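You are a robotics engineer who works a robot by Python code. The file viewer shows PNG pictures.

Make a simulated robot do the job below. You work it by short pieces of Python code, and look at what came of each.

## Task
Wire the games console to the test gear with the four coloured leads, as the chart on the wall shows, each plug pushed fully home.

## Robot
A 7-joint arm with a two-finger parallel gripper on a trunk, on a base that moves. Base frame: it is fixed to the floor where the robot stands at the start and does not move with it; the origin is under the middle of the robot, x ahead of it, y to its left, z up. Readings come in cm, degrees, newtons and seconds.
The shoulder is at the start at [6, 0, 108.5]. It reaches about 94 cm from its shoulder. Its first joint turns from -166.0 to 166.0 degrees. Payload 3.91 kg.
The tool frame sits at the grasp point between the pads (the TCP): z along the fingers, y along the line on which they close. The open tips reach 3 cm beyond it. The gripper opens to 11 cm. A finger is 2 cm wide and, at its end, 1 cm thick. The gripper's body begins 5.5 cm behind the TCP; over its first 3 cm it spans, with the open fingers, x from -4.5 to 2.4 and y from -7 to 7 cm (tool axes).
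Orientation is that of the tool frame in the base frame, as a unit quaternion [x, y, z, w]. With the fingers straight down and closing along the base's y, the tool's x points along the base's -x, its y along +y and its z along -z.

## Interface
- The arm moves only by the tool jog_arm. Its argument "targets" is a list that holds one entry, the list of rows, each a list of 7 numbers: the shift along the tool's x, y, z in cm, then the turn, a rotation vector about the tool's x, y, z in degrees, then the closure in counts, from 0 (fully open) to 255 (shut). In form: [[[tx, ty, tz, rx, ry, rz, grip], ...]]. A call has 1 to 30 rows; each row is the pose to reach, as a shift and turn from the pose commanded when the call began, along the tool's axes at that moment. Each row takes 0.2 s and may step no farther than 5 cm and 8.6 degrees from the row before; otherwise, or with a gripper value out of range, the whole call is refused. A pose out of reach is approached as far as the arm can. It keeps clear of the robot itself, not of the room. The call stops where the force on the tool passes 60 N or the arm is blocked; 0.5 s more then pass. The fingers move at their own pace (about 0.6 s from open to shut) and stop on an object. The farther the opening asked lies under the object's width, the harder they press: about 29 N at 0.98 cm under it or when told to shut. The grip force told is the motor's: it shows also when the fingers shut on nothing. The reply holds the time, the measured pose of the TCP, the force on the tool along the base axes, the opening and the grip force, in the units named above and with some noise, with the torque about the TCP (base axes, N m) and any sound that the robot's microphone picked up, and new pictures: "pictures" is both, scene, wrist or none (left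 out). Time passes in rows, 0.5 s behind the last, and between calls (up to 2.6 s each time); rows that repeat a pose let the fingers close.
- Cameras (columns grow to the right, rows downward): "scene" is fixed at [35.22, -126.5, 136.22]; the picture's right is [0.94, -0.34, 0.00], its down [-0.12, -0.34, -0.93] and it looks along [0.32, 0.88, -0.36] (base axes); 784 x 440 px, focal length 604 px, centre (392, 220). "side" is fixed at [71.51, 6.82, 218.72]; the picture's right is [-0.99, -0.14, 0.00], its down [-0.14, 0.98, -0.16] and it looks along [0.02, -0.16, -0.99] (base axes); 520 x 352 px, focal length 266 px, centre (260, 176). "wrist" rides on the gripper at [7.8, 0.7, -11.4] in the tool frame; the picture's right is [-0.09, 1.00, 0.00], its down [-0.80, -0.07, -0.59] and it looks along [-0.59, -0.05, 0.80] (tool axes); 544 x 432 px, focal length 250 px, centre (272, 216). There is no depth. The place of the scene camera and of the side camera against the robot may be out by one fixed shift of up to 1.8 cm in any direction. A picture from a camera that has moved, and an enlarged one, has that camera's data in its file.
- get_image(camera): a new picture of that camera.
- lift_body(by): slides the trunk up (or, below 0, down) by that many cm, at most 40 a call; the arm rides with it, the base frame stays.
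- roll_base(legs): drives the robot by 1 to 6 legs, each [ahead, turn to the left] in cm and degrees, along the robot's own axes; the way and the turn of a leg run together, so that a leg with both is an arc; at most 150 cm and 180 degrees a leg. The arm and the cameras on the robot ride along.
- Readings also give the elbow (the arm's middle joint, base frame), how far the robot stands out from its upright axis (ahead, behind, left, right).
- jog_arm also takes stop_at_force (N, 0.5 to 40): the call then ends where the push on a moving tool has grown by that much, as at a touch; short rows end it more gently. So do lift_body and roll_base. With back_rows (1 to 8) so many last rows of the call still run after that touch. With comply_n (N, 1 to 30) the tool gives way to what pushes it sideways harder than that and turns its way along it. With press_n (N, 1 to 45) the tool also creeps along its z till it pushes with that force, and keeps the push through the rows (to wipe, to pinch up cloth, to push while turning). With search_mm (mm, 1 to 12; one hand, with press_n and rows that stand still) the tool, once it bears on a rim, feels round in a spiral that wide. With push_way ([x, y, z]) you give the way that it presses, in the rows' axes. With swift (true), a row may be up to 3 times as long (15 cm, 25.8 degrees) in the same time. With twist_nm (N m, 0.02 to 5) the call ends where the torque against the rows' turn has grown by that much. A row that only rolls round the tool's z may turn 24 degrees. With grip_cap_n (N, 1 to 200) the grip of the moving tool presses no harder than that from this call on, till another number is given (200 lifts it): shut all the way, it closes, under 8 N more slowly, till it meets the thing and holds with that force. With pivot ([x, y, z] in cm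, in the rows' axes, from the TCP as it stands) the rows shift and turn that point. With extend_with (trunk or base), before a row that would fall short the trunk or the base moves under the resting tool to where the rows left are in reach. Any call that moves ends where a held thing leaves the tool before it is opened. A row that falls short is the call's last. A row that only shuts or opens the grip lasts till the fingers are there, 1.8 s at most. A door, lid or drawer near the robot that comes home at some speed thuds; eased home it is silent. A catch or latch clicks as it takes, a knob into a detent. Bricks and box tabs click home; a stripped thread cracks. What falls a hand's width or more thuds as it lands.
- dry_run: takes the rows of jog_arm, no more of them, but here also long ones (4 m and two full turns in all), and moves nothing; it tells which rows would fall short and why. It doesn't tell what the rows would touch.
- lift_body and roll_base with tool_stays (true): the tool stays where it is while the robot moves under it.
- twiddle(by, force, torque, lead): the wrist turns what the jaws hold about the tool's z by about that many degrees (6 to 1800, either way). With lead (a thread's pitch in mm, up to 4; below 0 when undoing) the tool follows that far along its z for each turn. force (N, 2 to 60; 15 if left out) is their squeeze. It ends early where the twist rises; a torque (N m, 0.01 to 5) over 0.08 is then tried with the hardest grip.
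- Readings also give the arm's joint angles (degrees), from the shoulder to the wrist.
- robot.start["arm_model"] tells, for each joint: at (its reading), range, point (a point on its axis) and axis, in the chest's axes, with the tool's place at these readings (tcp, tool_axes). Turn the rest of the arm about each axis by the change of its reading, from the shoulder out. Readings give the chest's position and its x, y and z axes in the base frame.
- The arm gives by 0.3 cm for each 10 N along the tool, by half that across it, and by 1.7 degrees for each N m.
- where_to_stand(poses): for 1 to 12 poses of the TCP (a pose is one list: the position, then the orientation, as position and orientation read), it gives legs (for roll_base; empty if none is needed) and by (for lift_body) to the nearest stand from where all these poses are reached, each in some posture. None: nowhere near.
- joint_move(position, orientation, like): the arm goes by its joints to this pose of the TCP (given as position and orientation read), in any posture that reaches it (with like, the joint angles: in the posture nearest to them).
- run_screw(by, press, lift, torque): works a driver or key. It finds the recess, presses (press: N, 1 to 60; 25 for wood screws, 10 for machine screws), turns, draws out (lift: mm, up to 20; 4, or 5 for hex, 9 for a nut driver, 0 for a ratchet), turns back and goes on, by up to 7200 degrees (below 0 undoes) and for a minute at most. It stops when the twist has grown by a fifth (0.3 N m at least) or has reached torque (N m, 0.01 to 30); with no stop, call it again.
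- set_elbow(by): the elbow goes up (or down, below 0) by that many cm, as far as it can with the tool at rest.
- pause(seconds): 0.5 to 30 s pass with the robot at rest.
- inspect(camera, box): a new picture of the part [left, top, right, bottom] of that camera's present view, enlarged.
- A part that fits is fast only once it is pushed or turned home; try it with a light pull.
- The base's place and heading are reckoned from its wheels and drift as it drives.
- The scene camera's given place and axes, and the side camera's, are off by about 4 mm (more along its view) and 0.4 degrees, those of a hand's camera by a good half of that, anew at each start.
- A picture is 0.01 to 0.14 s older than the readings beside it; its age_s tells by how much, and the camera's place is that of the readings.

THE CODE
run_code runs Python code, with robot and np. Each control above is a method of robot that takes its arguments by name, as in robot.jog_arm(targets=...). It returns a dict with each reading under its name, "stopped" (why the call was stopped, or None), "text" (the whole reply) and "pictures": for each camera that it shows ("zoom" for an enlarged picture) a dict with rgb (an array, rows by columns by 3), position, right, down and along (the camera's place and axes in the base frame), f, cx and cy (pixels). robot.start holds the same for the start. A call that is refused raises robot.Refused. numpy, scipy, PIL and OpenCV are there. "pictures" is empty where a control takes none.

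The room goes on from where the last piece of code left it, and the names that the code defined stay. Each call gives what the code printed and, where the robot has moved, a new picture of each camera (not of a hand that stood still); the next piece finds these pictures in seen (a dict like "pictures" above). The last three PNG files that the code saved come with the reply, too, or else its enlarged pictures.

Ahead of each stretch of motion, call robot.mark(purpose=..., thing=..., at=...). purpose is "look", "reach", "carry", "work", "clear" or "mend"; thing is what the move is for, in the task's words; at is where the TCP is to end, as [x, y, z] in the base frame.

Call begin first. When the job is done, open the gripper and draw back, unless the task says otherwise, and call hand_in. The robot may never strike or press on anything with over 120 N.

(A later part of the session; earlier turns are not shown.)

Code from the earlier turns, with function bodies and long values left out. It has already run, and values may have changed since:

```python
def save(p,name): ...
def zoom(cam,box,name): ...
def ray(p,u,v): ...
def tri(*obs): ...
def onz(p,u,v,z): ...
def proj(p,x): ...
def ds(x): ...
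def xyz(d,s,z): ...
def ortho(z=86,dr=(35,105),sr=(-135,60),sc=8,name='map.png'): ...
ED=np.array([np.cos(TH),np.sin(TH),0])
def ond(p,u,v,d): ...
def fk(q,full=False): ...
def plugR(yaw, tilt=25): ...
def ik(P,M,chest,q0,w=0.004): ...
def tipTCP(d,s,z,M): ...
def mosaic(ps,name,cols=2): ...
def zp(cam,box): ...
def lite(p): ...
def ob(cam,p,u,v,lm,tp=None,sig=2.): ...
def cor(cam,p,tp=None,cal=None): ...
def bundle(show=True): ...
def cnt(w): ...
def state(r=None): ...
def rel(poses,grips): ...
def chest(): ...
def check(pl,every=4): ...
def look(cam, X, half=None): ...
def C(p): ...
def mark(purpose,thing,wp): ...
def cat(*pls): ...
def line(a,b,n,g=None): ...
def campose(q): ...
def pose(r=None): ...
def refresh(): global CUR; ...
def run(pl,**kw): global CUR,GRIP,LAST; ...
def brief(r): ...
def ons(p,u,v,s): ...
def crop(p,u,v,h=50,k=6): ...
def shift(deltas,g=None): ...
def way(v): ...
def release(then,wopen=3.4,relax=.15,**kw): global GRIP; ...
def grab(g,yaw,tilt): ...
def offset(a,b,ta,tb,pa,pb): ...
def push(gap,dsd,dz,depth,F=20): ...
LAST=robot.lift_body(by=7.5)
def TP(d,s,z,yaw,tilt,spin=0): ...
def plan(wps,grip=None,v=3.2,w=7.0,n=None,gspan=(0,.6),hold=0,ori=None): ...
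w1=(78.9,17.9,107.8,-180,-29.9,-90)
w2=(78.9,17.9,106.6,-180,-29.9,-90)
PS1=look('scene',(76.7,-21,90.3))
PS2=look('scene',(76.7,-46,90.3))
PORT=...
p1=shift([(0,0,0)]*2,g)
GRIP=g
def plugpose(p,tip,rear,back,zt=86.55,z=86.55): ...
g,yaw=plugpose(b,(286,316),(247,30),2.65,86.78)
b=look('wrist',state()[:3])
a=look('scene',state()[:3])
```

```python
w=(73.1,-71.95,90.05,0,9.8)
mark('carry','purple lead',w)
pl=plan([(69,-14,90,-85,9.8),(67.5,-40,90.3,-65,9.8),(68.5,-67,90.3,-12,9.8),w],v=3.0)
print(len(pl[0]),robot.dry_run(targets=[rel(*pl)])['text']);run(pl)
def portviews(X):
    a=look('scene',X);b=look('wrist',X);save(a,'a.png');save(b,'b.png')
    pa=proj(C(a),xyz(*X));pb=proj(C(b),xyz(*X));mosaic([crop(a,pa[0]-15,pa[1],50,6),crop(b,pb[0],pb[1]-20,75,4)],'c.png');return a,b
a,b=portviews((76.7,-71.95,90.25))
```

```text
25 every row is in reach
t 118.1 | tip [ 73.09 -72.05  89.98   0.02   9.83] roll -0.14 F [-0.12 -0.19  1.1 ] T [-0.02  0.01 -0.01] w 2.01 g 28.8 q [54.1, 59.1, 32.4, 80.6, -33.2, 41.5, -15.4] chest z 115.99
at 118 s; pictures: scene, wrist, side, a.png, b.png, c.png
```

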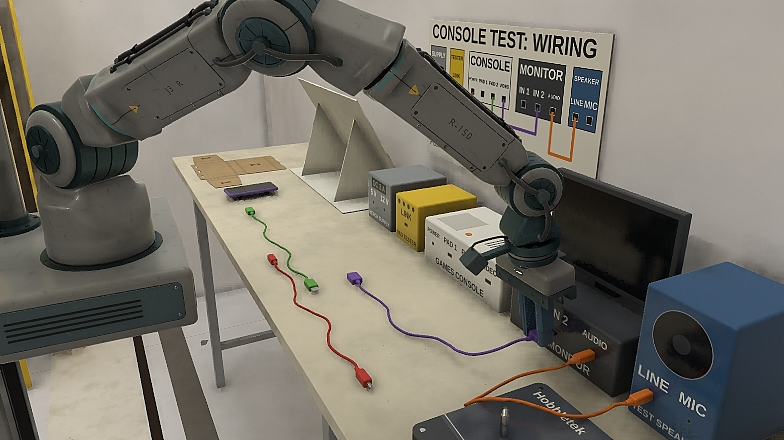

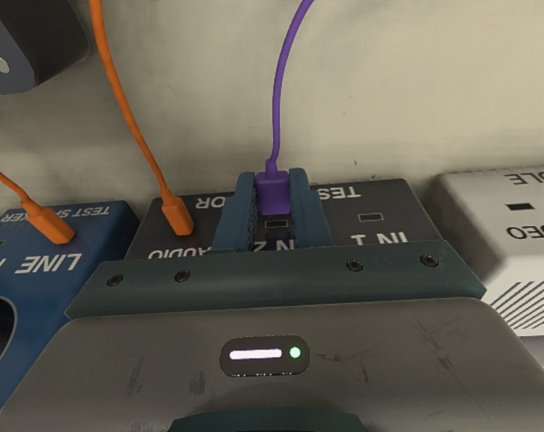

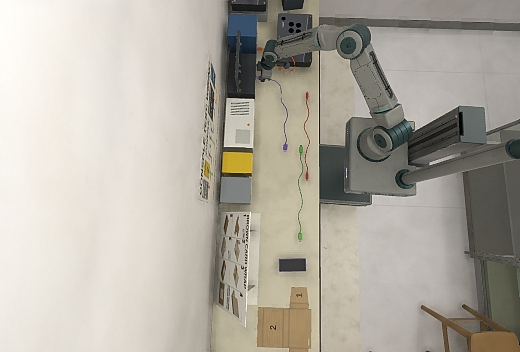

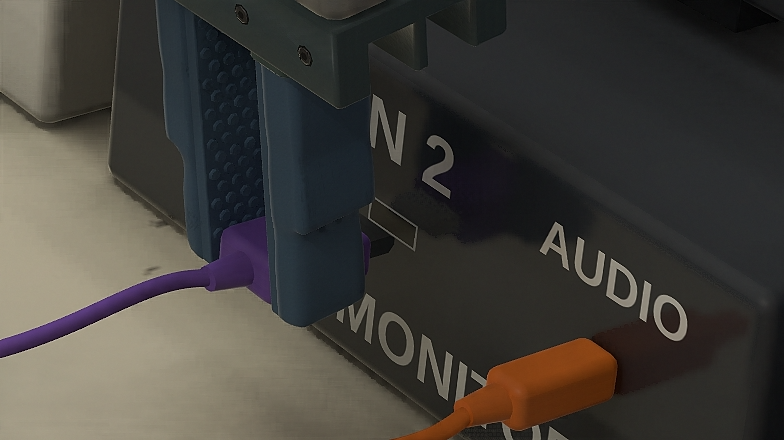

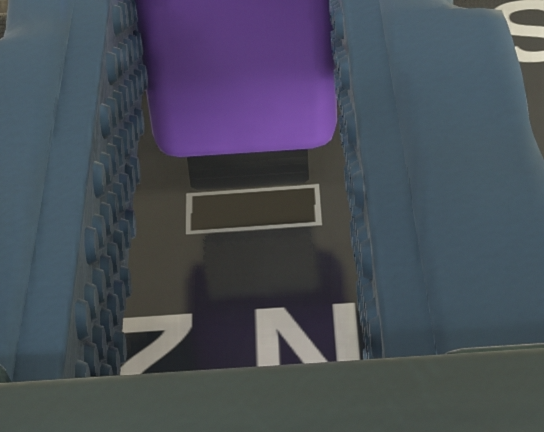

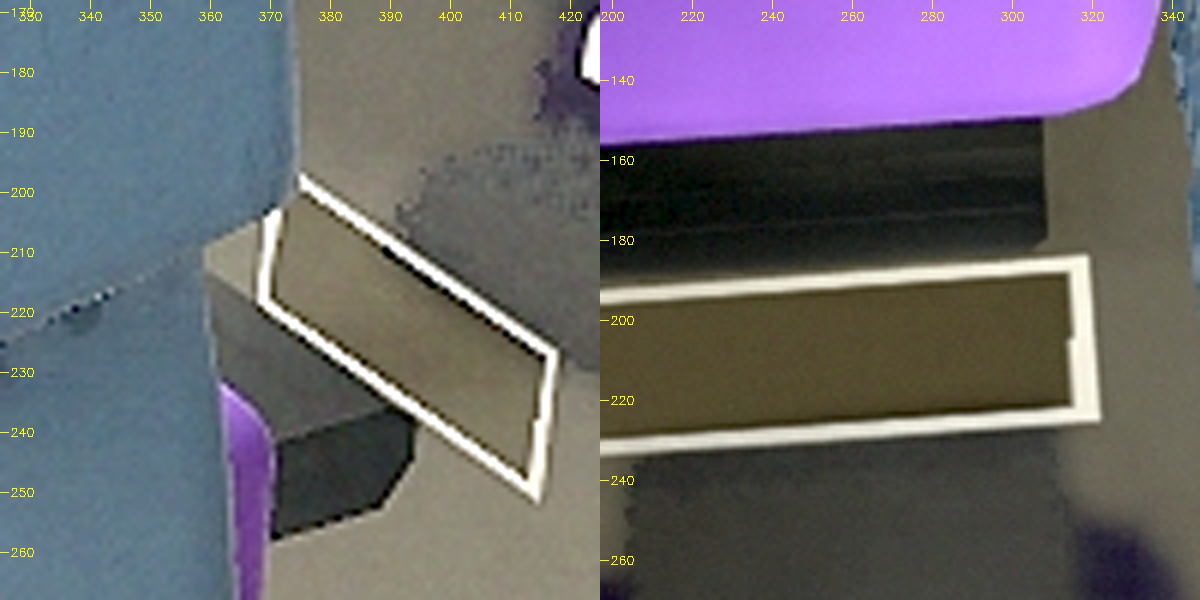

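```python
dl=offset(a,b,(390,236),(190,181),(416,227.5),(191.5,229.5))+[0,.05,-.05];print(dl)
tz=ds(tri((C(a),390,236),(C(b),190,181))[0]);pz=ds(tri((C(a),416,227.5),(C(b),191.5,229.5))[0])
print('tongue',ds(onz(C(b),190,181,tz[2])),ds(onz(C(b),308.5,173,tz[2])),'port',ond(C(b),191.5,229.5,pz[0]),ond(C(b),315,221.5,pz[0]),ond(C(b),191.5,195.5,pz[0]))
r_=tri((C(a),209,277),(C(b),*proj(C(b),pose()[0])))
print('rear',ons(C(a),209,277,tz[1]+.7))
```

```text
tip [ 75.82 -72.88  90.47] [0.05, 0.05] port [ 76.56 -72.94  90.55] [0.03, 0.03] offset [ 0.75 -0.06  0.08]
[ 0.75 -0.01  0.03]
tongue [ 75.75 -72.88  90.47] [ 75.75 -71.47  90.47] port [ 76.56 -72.94  90.51] [ 76.56 -71.43  90.52] [ 76.56 -72.95  89.95]
rear [ 71.13 -72.18  90.33]
at 118 s; pictures: none, as the robot has not moved
```

```python
mark('work','purple lead, plug into the monitor IN 2 port',state()+[1.6,0,0,0,0])
push(.63,-.01,.03,1.0)
ah=look('scene',(76.7,-71.95,90.25));save(ah,'a.png')
```

```text
t 120.4 | tip [ 74.   -72.04  90.09  -0.04   9.2 ] roll -0.2 F [-2.31 -0.96 -2.5 ] T [0.04 0.08 0.01] w 1.99 g 29.1 q [52.8, 60.0, 32.1, 78.0, -32.8, 43.3, -15.6] chest z 115.99
    stopped in row 9: the force on the tool changed by as much as was asked; the commanded pose now lies on the row's line, as far along as the tool got
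in by 0.27
at 120 s; pictures: scene, wrist, side, a.png
```

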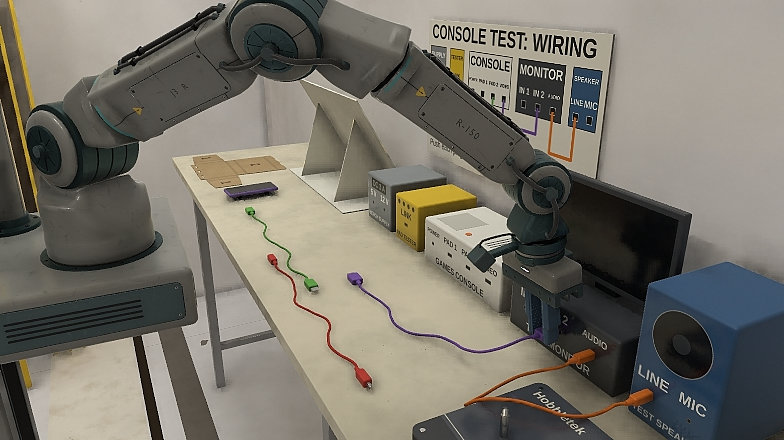

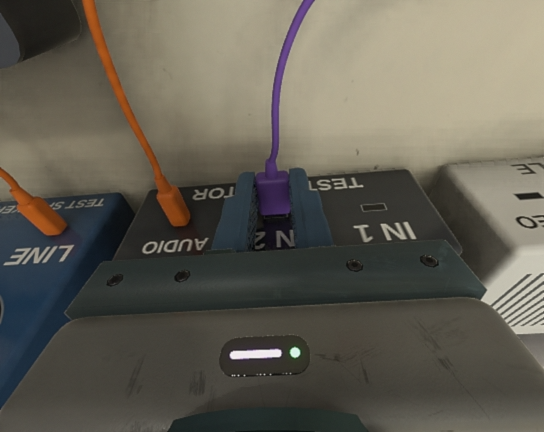

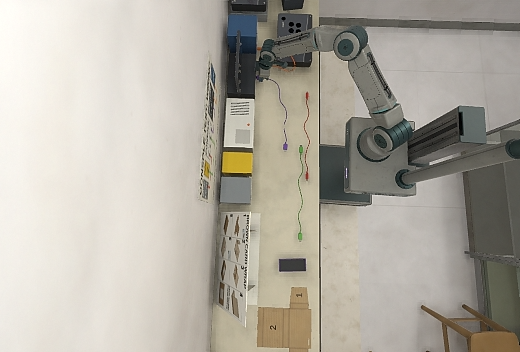

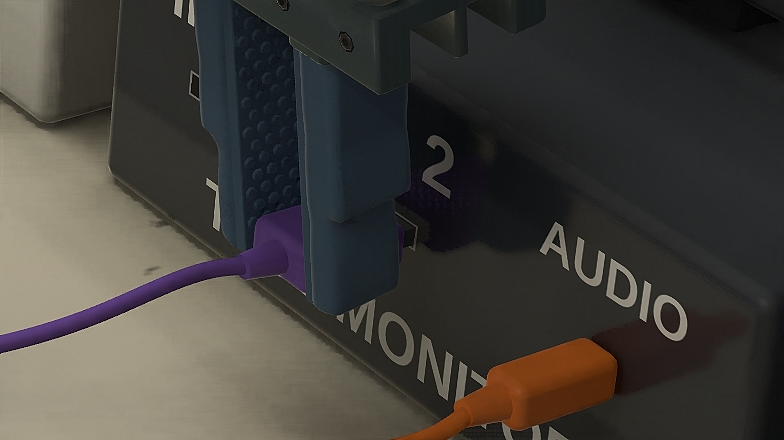

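```python
a1=ah
run(shift([(0,0,-.02)]*6),press_n=22,push_way=way(ED))
ah=look('scene',(76.7,-71.95,90.25));save(ah,'a.png');bh=look('wrist',(76.2,-72.2,90.25));save(bh,'b.png')
mosaic([crop(x,400,235,40,6) for x in(a1,ah)],'c.png')
```

```text
t 121.7 | tip [ 74.56 -72.07  90.02   0.52   8.83] roll 0.28 F [-20.35   2.54   0.6 ] T [0.09 0.43 0.08] w 1.99 g 29.0 q [52.0, 61.2, 32.4, 75.5, -32.5, 45.2, -16.6] chest z 116.19
    mean force: [-13.39, 0.3, -0.08] | heard: snap
at 122 s; pictures: scene, wrist, side, a.png, b.png, c.png
```

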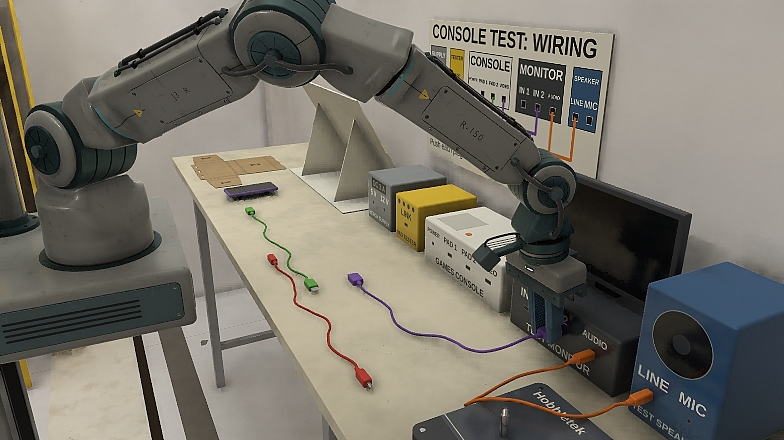

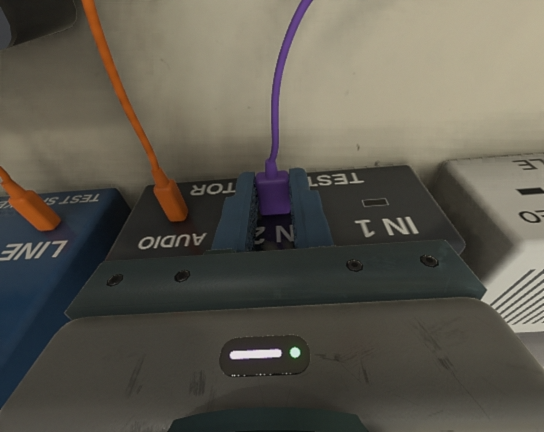

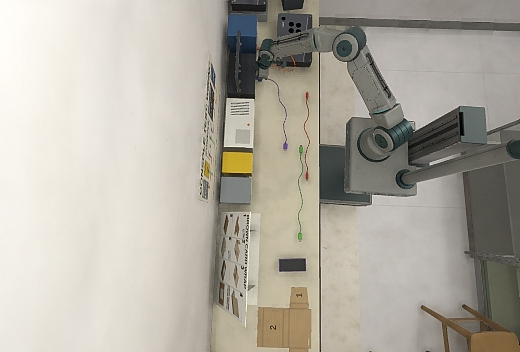

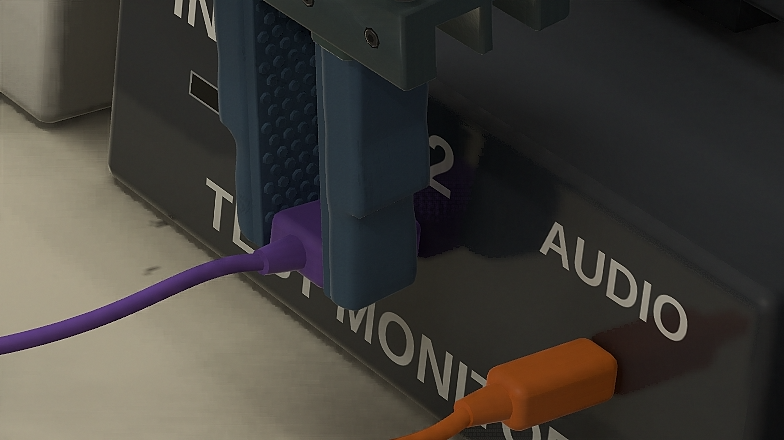

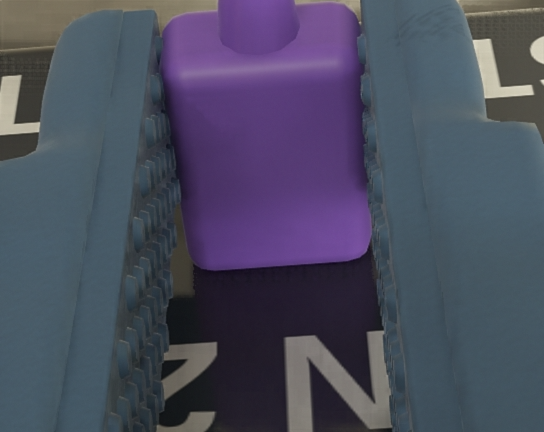

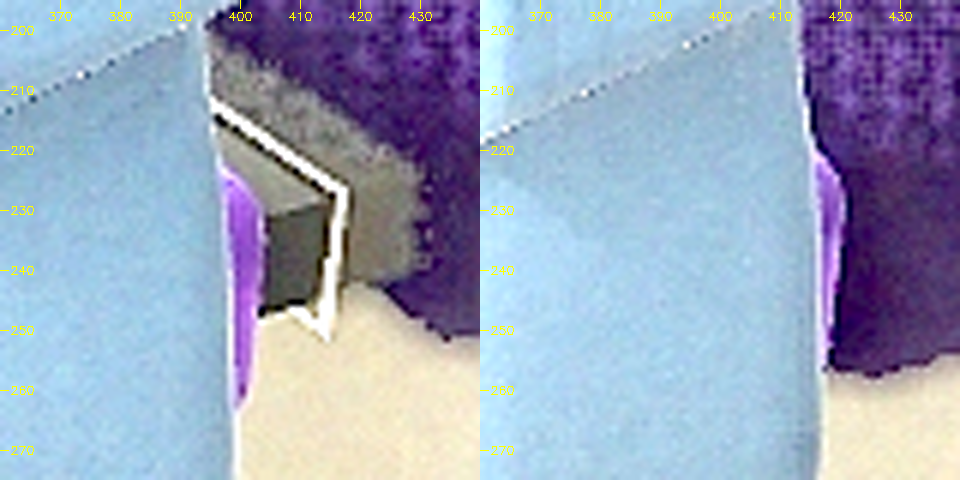

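```python
def ease(k=19.5,target=2.0):
    F=-ds(LAST['wrist_force'])[0];x=(F+target)/k
    r=run(shift([(-x*.4,0,0),(-x*.8,0,0),(-x,0,0)]));print('stiffness',round((F+ds(r['wrist_force'])[0])/x,1))
ease()
a=look('scene',(76.7,-71.95,90.25));mosaic([crop(x,290,250,50,4) for x in(ah,a)],'a.png')
X=ds(onz(cor('side',seen['side']),285,147,86.9));print(X)
c=look('side',X);d=look('scene',X);save(c,'b.png');save(d,'c.png')
```

```text
t 122.7 | tip [ 74.48 -72.15  90.12   0.17   9.78] roll -0.19 F [ 2.76 -2.4  -4.9 ] T [-0.01  0.08 -0.08] w 1.99 g 29.1 q [52.7, 60.2, 32.1, 77.5, -32.6, 43.0, -16.1] chest z 116.03
stiffness 20.2
[ 60.44 -36.77  86.9 ]
at 123 s; pictures: scene, wrist, side, a.png, b.png, c.png
```

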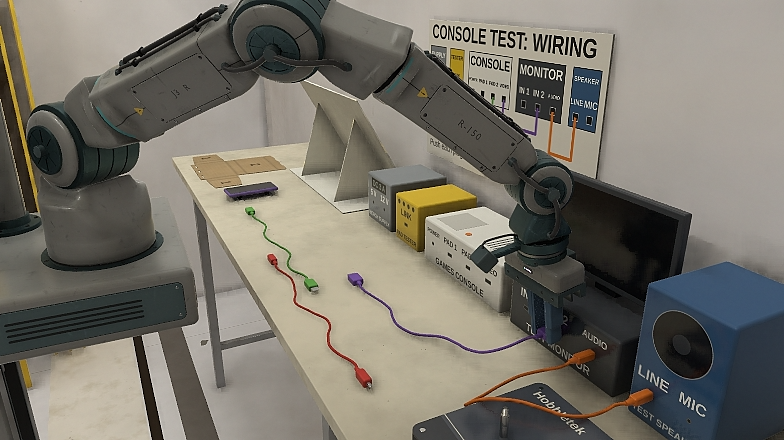

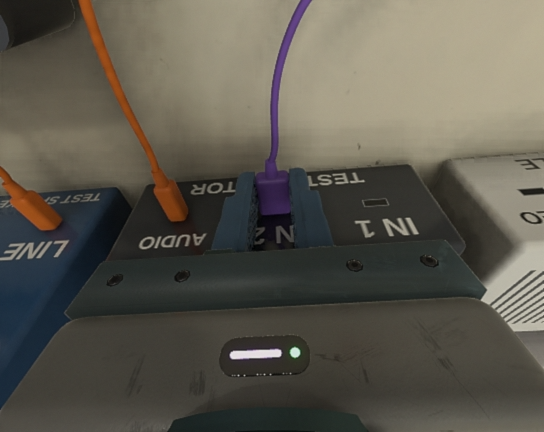

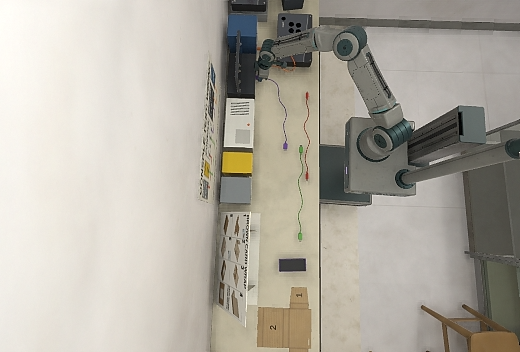

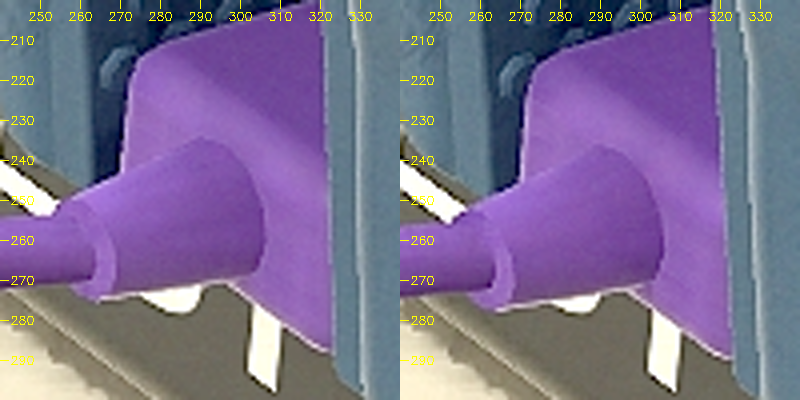

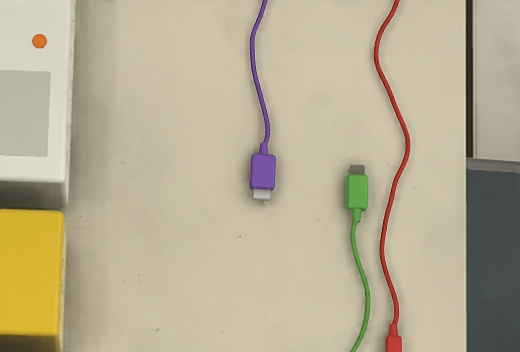

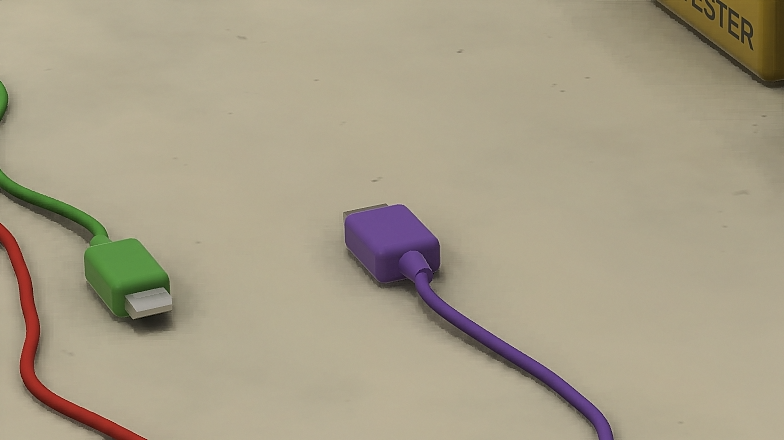

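```python
g,yaw=plugpose(c,(262,201),(264,143),2.65,86.78)
s=state();mark('clear','purple lead',s+[-1,0,4,0,0])
release([s+[-1,0,4,0,0]],wopen=3.9,v=2)
mark('reach','purple lead, other plug',(*g,86.3,yaw,10))
pl=plan([(68,-62,96,22,10),(g[0]+.7,g[1]-2.5,93.5,yaw-5,10),(*g,89.3,yaw,10)],v=3.2);print(robot.dry_run(targets=[rel(*pl)])['text']);run(pl)
b=look('wrist',(g[0],g[1]+.5,86.6),55);save(b,'a.png');a=look('scene',(76.7,-71.95,90.25));save(a,'b.png')
```

```text
tip [ 60.2  -34.65  86.78] rear [ 60.13 -39.74  86.55] len 5.09 grip at [ 60.16 -37.3 ] yaw 89.2
t 124.7 | tip [ 73.39 -71.95  94.24   0.06  10.1 ] roll 0.18 F [-0.49  0.15  0.1 ] T [0.04 0.01 0.  ] w 3.9 g 0.2 q [54.9, 55.5, 33.9, 80.3, -30.4, 45.1, -17.3] chest z 116.03
every row is in reach
t 128.5 | tip [ 60.01 -37.16  89.33  89.54   9.8 ] roll 0.23 F [-0.04 -0.4   0.1 ] T [-0.02 -0.01  0.02] w 3.9 g 0.1 q [46.0, 48.9, 48.2, 125.9, -54.3, 30.9, -50.0] chest z 116.04
at 129 s; pictures: scene, wrist, side, a.png, b.png
```

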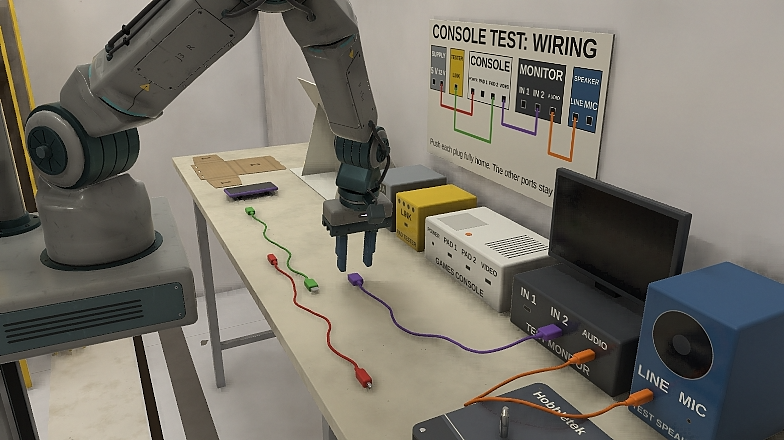

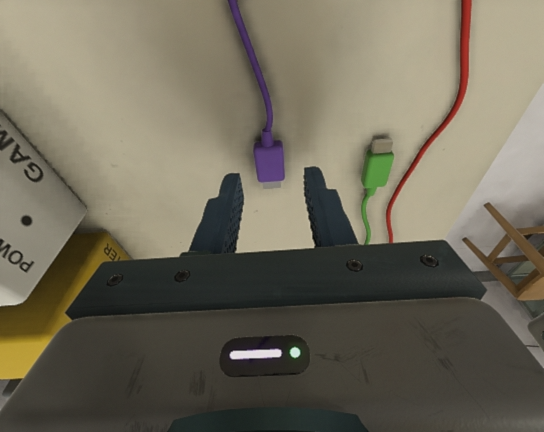

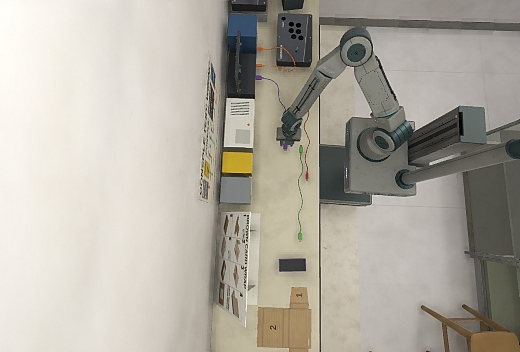

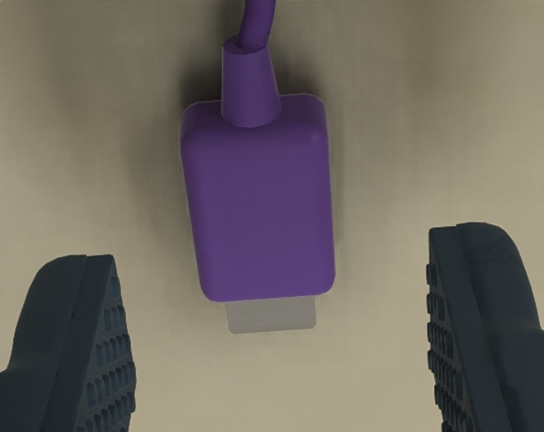

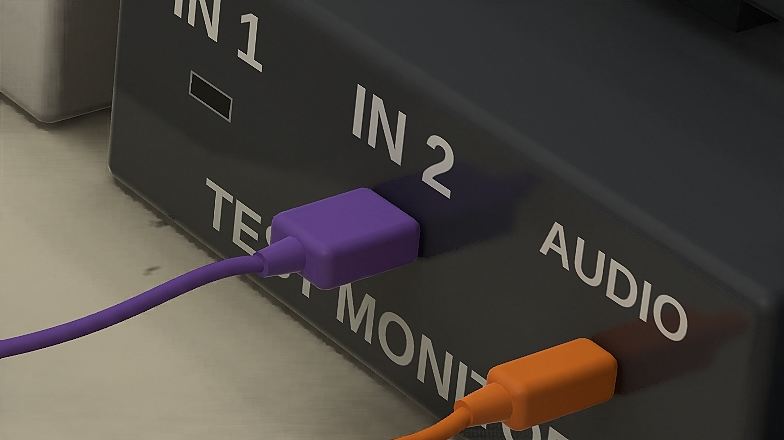

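```python
g,yaw=plugpose(b,(272.5,331),(245,45),2.65,86.78)
GA=look('wrist',(52.2,-36,86.6),55)
assert abs(yaw-89)<5
grab(g,yaw,10)
tl=state()[4];assert 1.9<LAST['gripper_width']<2.1
w=(73.2,-55.05,90.05,0,tl)
mark('carry','purple lead, other plug',w)
run(plan([(62,-40,90.3,75,tl),(69,-52,90.3,15,tl),w],v=3.0))
a,b=portviews((76.55,-55.1,90.28))
```

```text
tip [ 60.34 -34.76  86.78] rear [ 60.24 -39.5   86.55] len 4.74 grip at [ 60.28 -37.41] yaw 88.8
t 131.5 | tip [ 60.21 -37.7   86.19  88.52  10.29] roll 0.05 F [0.63 0.24 0.8 ] T [0.02 0.03 0.01] w 3.88 g 0.0 q [43.6, 52.3, 43.8, 124.8, -59.2, 27.3, -46.4] chest z 116.21
    stopped in row 12: the force on the tool changed by as much as was asked; the commanded pose now lies on the row's line, as far along as the tool got
t 132.1 | tip [ 60.25 -37.68  86.22  88.5   10.29] roll 0.01 F [ 0.52  0.15 -0.3 ] T [ 0.02 -0.02  0.01] w 2.0 g 28.9 q [43.5, 52.3, 43.9, 124.8, -59.2, 27.3, -46.3] chest z 116.21
t 135.5 | tip [ 73.2  -54.8   89.99   0.09  10.3 ] roll 0.14 F [ 0.09 -0.11 -0.5 ] T [-0.03  0.    0.  ] w 2.0 g 29.4 q [38.3, 48.3, 25.5, 101.4, -32.9, 27.4, 4.2] chest z 116.19
at 136 s; pictures: scene, wrist, side, a.png, b.png, c.png
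```

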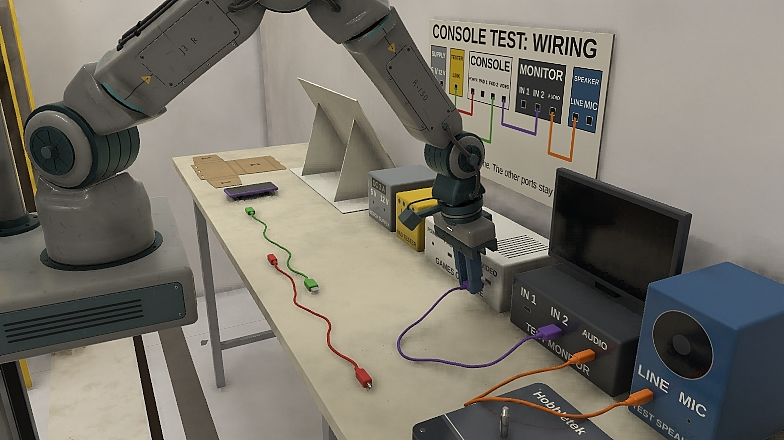

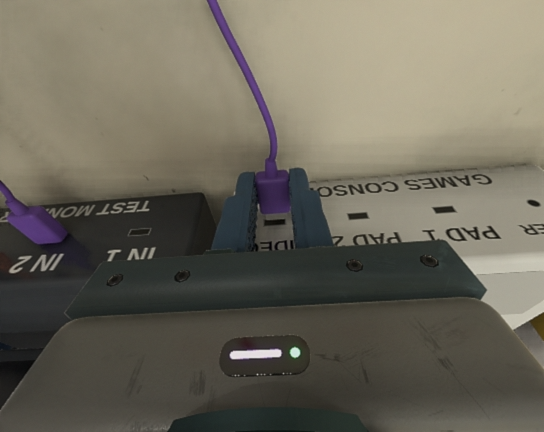

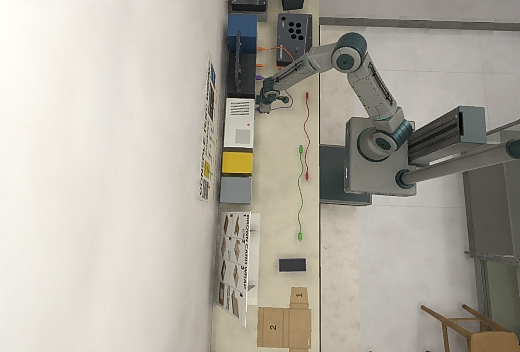

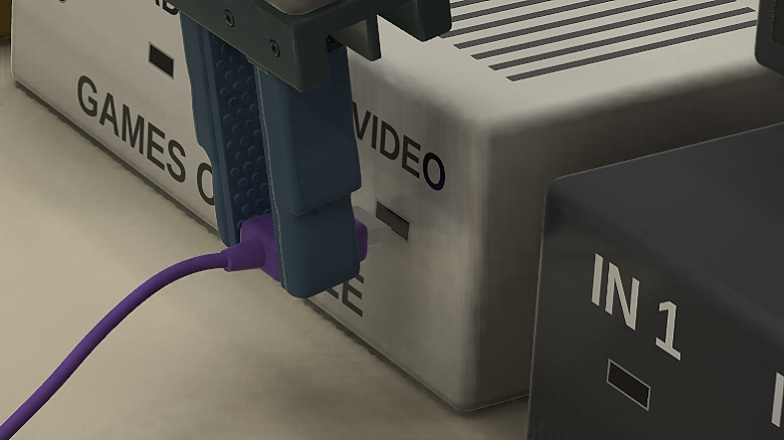

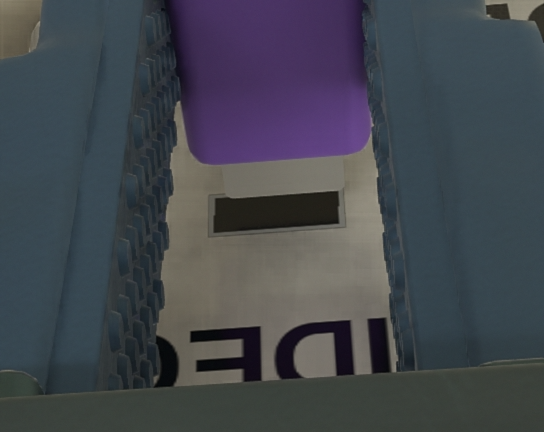

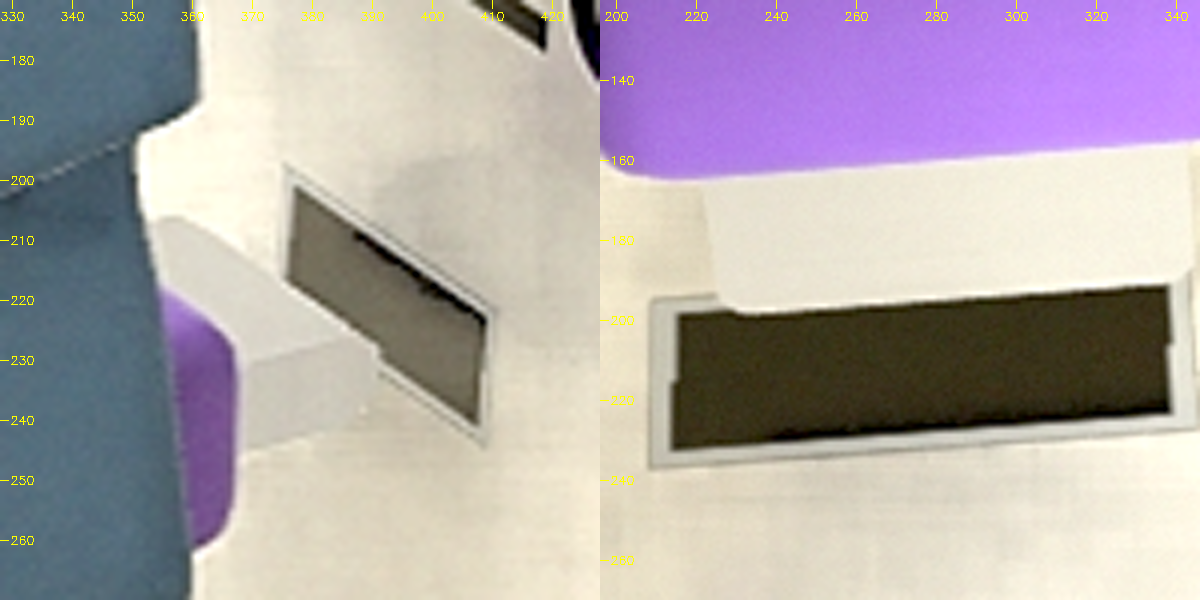

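```python
WP2=look('wrist',(76.55,-49,90.28));WPW=look('wrist',(76.5,-37,90.28));mosaic([WP2,WPW],'b.png')
dl=offset(a,b,(387,226),(225,192),(409.3,222.5),(214,232.5))+[0,.05,-.05];print(dl)
assert abs(dl[1])<.3 and abs(dl[2])<.3
def push(gap,dsd,dz,depth=.5,F=22):
    xs=np.r_[gap*.25,gap*.6,np.linspace(gap-.05,gap+depth,4)]
    r=run(shift([(x,dsd,dz) for x in xs]),stop_at_force=8)
    if not r['stopped'] and -ds(r['wrist_force'])[0]<7:
        r=run(shift([(0,0,0)]*6),press_n=F,push_way=way(ED))
    return r
mark('work','purple lead, plug into the console VIDEO port',state()+[1.6,0,0,0,0])
push(dl[0]-.12,dl[1],dl[2])
ah=look('scene',(76.55,-55.1,90.28));save(ah,'a.png')
```

```text
tip [ 75.96 -55.6   90.44] [0.05, 0.05] port [ 76.57 -55.81  90.51] [0.03, 0.03] offset [ 0.6  -0.2   0.07]
[ 0.6  -0.15  0.02]
t 137.0 | tip [ 73.99 -55.02  90.12   0.19   9.92] roll 0.15 F [-6.1   0.34 -0.5 ] T [0.04 0.21 0.02] w 2.0 g 28.8 q [38.0, 49.3, 25.8, 99.3, -32.5, 29.1, 3.5] chest z 116.19
t 138.4 | tip [ 74.62 -55.07  90.14   0.35   9.29] roll 0.22 F [-21.15   1.62   4.7 ] T [0.   0.4  0.14] w 2.0 g 29.4 q [37.4, 50.3, 26.0, 97.0, -32.1, 31.1, 3.0] chest z 116.09
    mean force: [-12.21, 0.0, 1.99] | heard: snap
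at 138 s; pictures: scene, wrist, side, b.png, a.png
```

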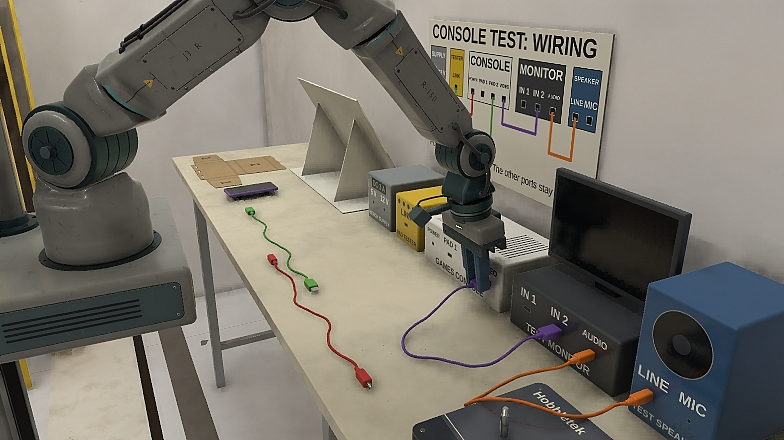

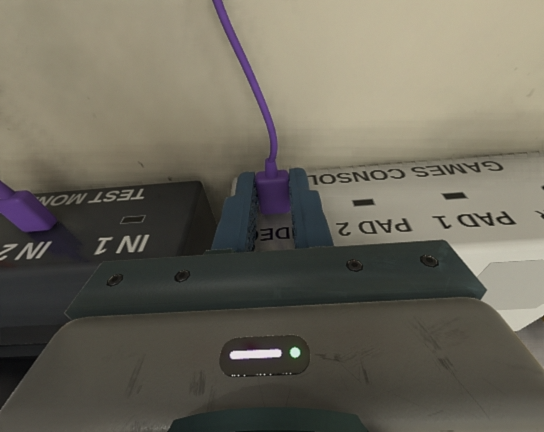

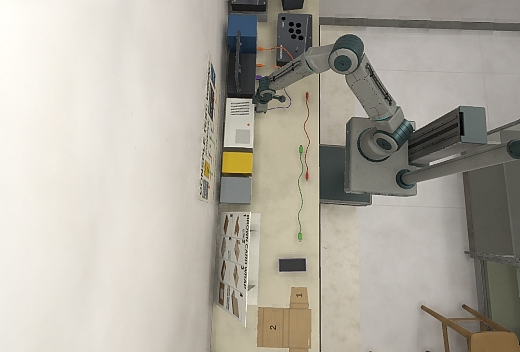

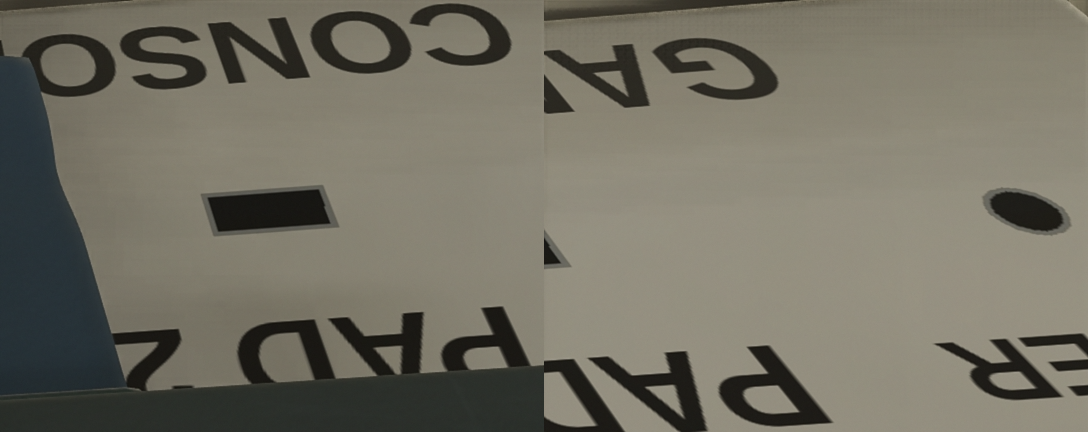

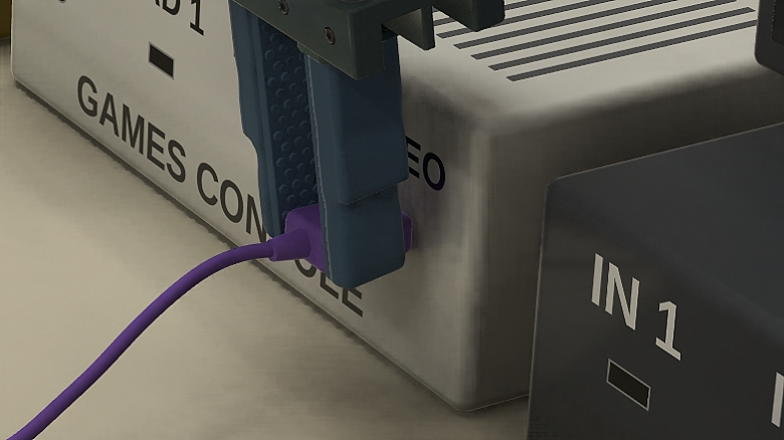

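```python
ease(24)
a=look('scene',(76.55,-55.1,90.28));mosaic([crop(x,300,240,50,4) for x in(ah,a)],'a.png');save(GA,'b.png')
PORT['PAD2']=ds(tri((C(WP2),270,210),(C(PS2),442.5,262))[0]);PORT['POWER']=ds(tri((C(WPW),483,211),(C(PS2),234,117.5))[0]);print(PORT)
```

```text
t 139.2 | tip [ 74.58 -55.06  90.07   0.24  10.32] roll 0.07 F [-0.74  0.58  0.3 ] T [0.02 0.08 0.03] w 2.0 g 29.3 q [37.6, 49.6, 25.7, 98.4, -32.3, 29.2, 3.4] chest z 116.11
stiffness 21.2
{'V12': array([ 76.7 , -15.16,  90.07]), 'LINK': array([ 76.7 , -25.51,  90.07]), 'POWER': array([ 76.45, -37.03,  90.29]), 'PAD2': array([ 76.53, -49.01,  90.25]), 'VIDEO': array([ 76.7 , -54.89,  90.16])}
at 139 s; pictures: scene, wrist, side, a.png, b.png
```

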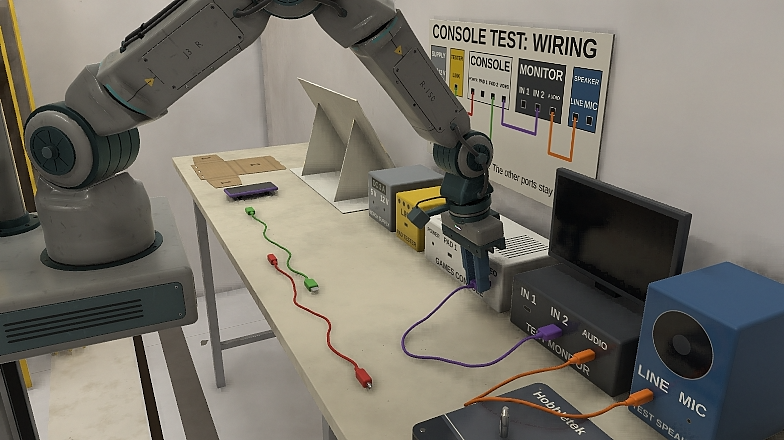

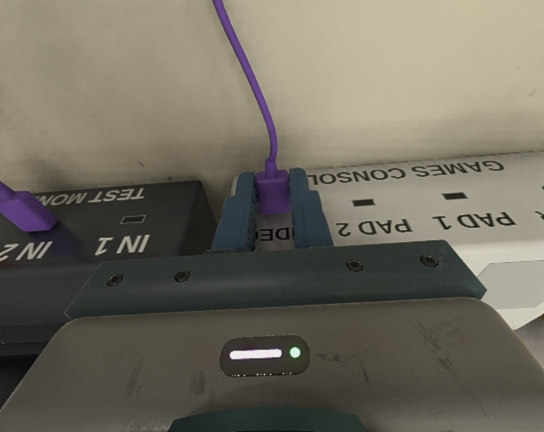

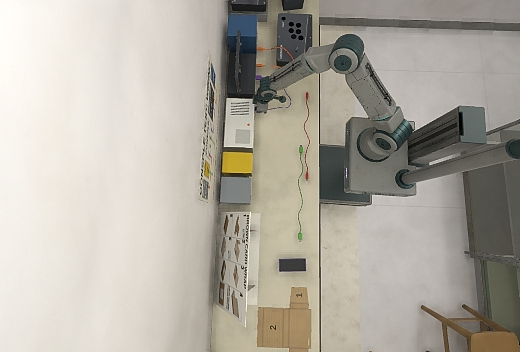

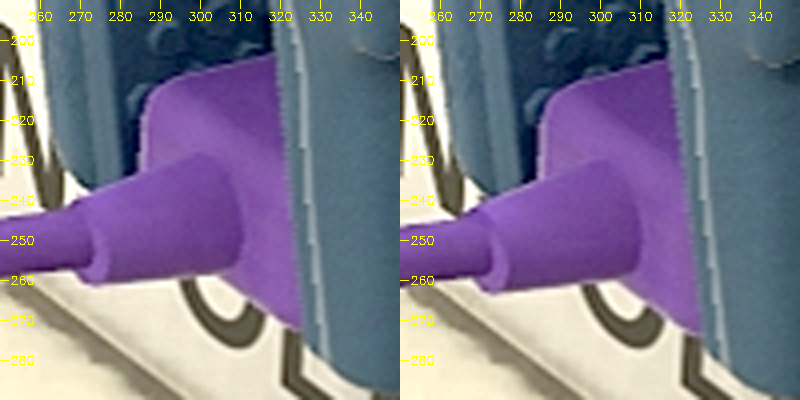

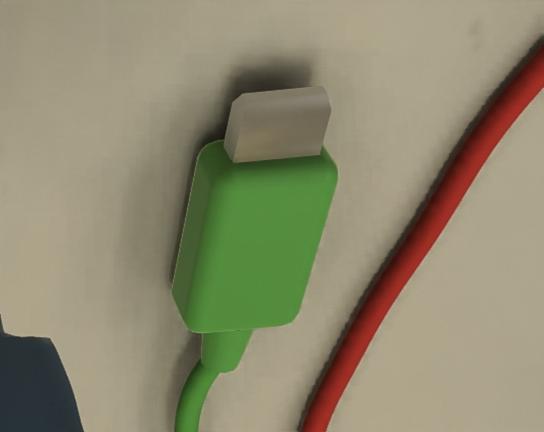

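```python
run(shift([(-.14,0,0)]))
g,yaw=plugpose(GA,(281,93),(221,365),2.75)
print('red cable',[ds(onz(C(GA),u,v,86.2)) for u,v in((420,230),(378,300),(340,365))])
s=state();mark('clear','purple lead',s+[-1,0,4,0,0])
release([s+[-1,0,4,0,0]],wopen=3.4,v=2)
mark('reach','green lead',(*g,86.3,yaw,10))
pl=plan([(66,-48,96,-25,10),(g[0]+1.5,g[1]-.5,93.5,yaw+5,10),(*g,89.3,yaw,10)],v=3.2,grip=cnt(3.0));print(robot.dry_run(targets=[rel(*pl)])['text']);run(pl)
b=look('wrist',(g[0],g[1]-.5,86.6),55);save(b,'a.png');a=look('scene',(76.55,-55.1,90.28));save(a,'b.png')
```

```text
t 139.6 | tip [ 74.64 -55.03  90.     0.25  10.43] roll -0.04 F [ 2.55 -1.58 -3.1 ] T [-0.08  0.01  0.02] w 2.0 g 29.1 q [37.6, 49.5, 25.6, 98.7, -32.4, 28.7, 3.6] chest z 116.11
tip [ 52.46 -37.99  86.55] rear [ 52.35 -33.01  86.55] len 4.98 grip at [ 52.4  -35.24] yaw -88.7
red cable [array([ 49.63, -35.17,  86.2 ]), array([ 49.9 , -33.83,  86.2 ]), array([ 50.15, -32.46,  86.2 ])]
t 141.4 | tip [ 73.26 -55.1   94.08   0.09  10.52] roll -0.09 F [-0.62 -0.14  0.4 ] T [-0.03 -0.06  0.01] w 3.38 g 0.1 q [40.1, 44.3, 28.0, 101.5, -30.1, 31.3, 1.8] chest z 116.11
every row is in reach
t 144.9 | tip [ 52.26 -35.2   89.36 -88.73  10.1 ] roll -0.21 F [-0.43 -0.26 -0.4 ] T [-0.03 -0.03  0.  ] w 3.06 g 0.2 q [-23.0, 32.3, -13.7, 139.9, -14.3, 10.5, 111.9] chest z 116.1
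at 145 s; pictures: scene, wrist, side, a.png, b.png
```

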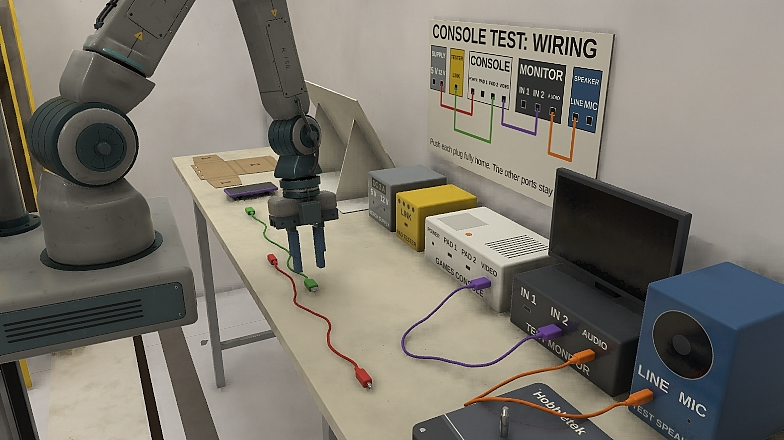

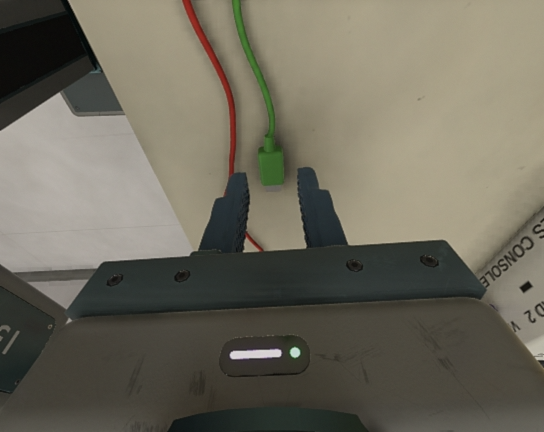

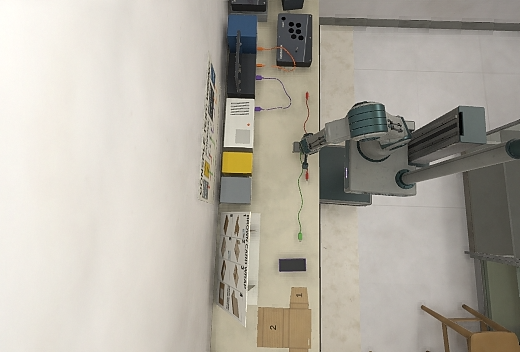

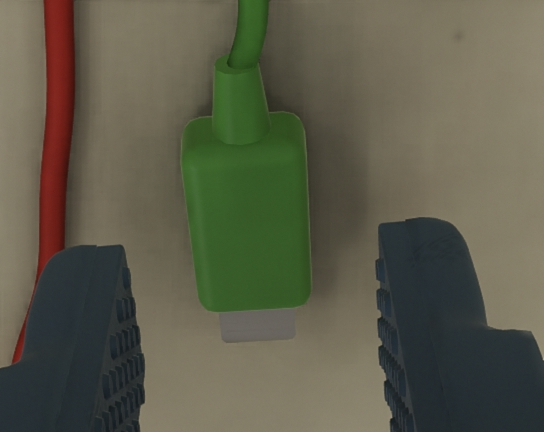

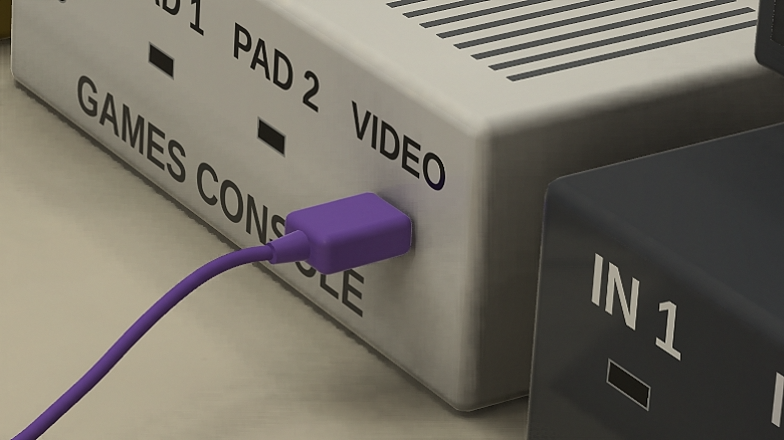

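```python
g,yaw=plugpose(b,(258.5,341),(236,66),2.75,86.78)
print('red edge',[ds(onz(C(b),u,v,86.2)) for u,v in((73,100),(68,160),(65,230))],'plug sides',ds(onz(C(b),186,200,87)),ds(onz(C(b),308,200,87)))
def grab(g,yaw,tilt,wopen=None):
    zt=86+np.sin(np.radians(abs(tilt)));gc=GRIP if wopen is None else cnt(wopen)
    w0=(*g,zt+1.6,yaw,tilt);w1=(*g,zt+.4,yaw,tilt);w2=(*g,zt-.6,yaw,tilt)
    r=run(cat(plan([w0,w1],v=.6,grip=gc,gspan=(0,.1)),line(w1,w2,8,gc)),stop_at_force=3)
    assert state()[2]<zt+.3,'touched high'
    run(shift([(0,0,.1)],255))
assert abs(yaw+89)<5
grab(g,yaw,10,2.55)
b=look('wrist',state()[:3],60);save(b,'a.png')
```

```text
tip [ 52.05 -38.03  86.78] rear [ 52.04 -33.33  86.55] len 4.7 grip at [ 52.04 -35.28] yaw -89.9
red edge [array([ 49.7 , -33.88,  86.2 ]), array([ 49.46, -34.84,  86.2 ]), array([ 49.2 , -36.06,  86.2 ])] plug sides [ 51.19 -35.11  87.  ] [ 52.94 -35.25  87.  ]
t 148.1 | tip [ 52.25 -35.25  86.25 -89.82  10.  ] roll 0.04 F [ 0.19 -0.12 -0.2 ] T [-0.03 -0.02 -0.01] w 2.48 g 0.0 q [-23.4, 38.4, -14.1, 139.2, -12.8, 5.3, 112.6] chest z 116.1
    stopped in row 13: the force on the tool changed by as much as was asked; the commanded pose now lies on the row's line, as far along as the tool got
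t 148.8 | tip [ 52.29 -35.21  86.29 -89.81  10.01] roll 0.09 F [0.33 0.27 0.5 ] T [-0.02 -0.02 -0.01] w 1.7 g 29.2 q [-23.5, 38.3, -14.1, 139.1, -12.8, 5.3, 112.7] chest z 116.1
at 149 s; pictures: scene, wrist, side, a.png
```

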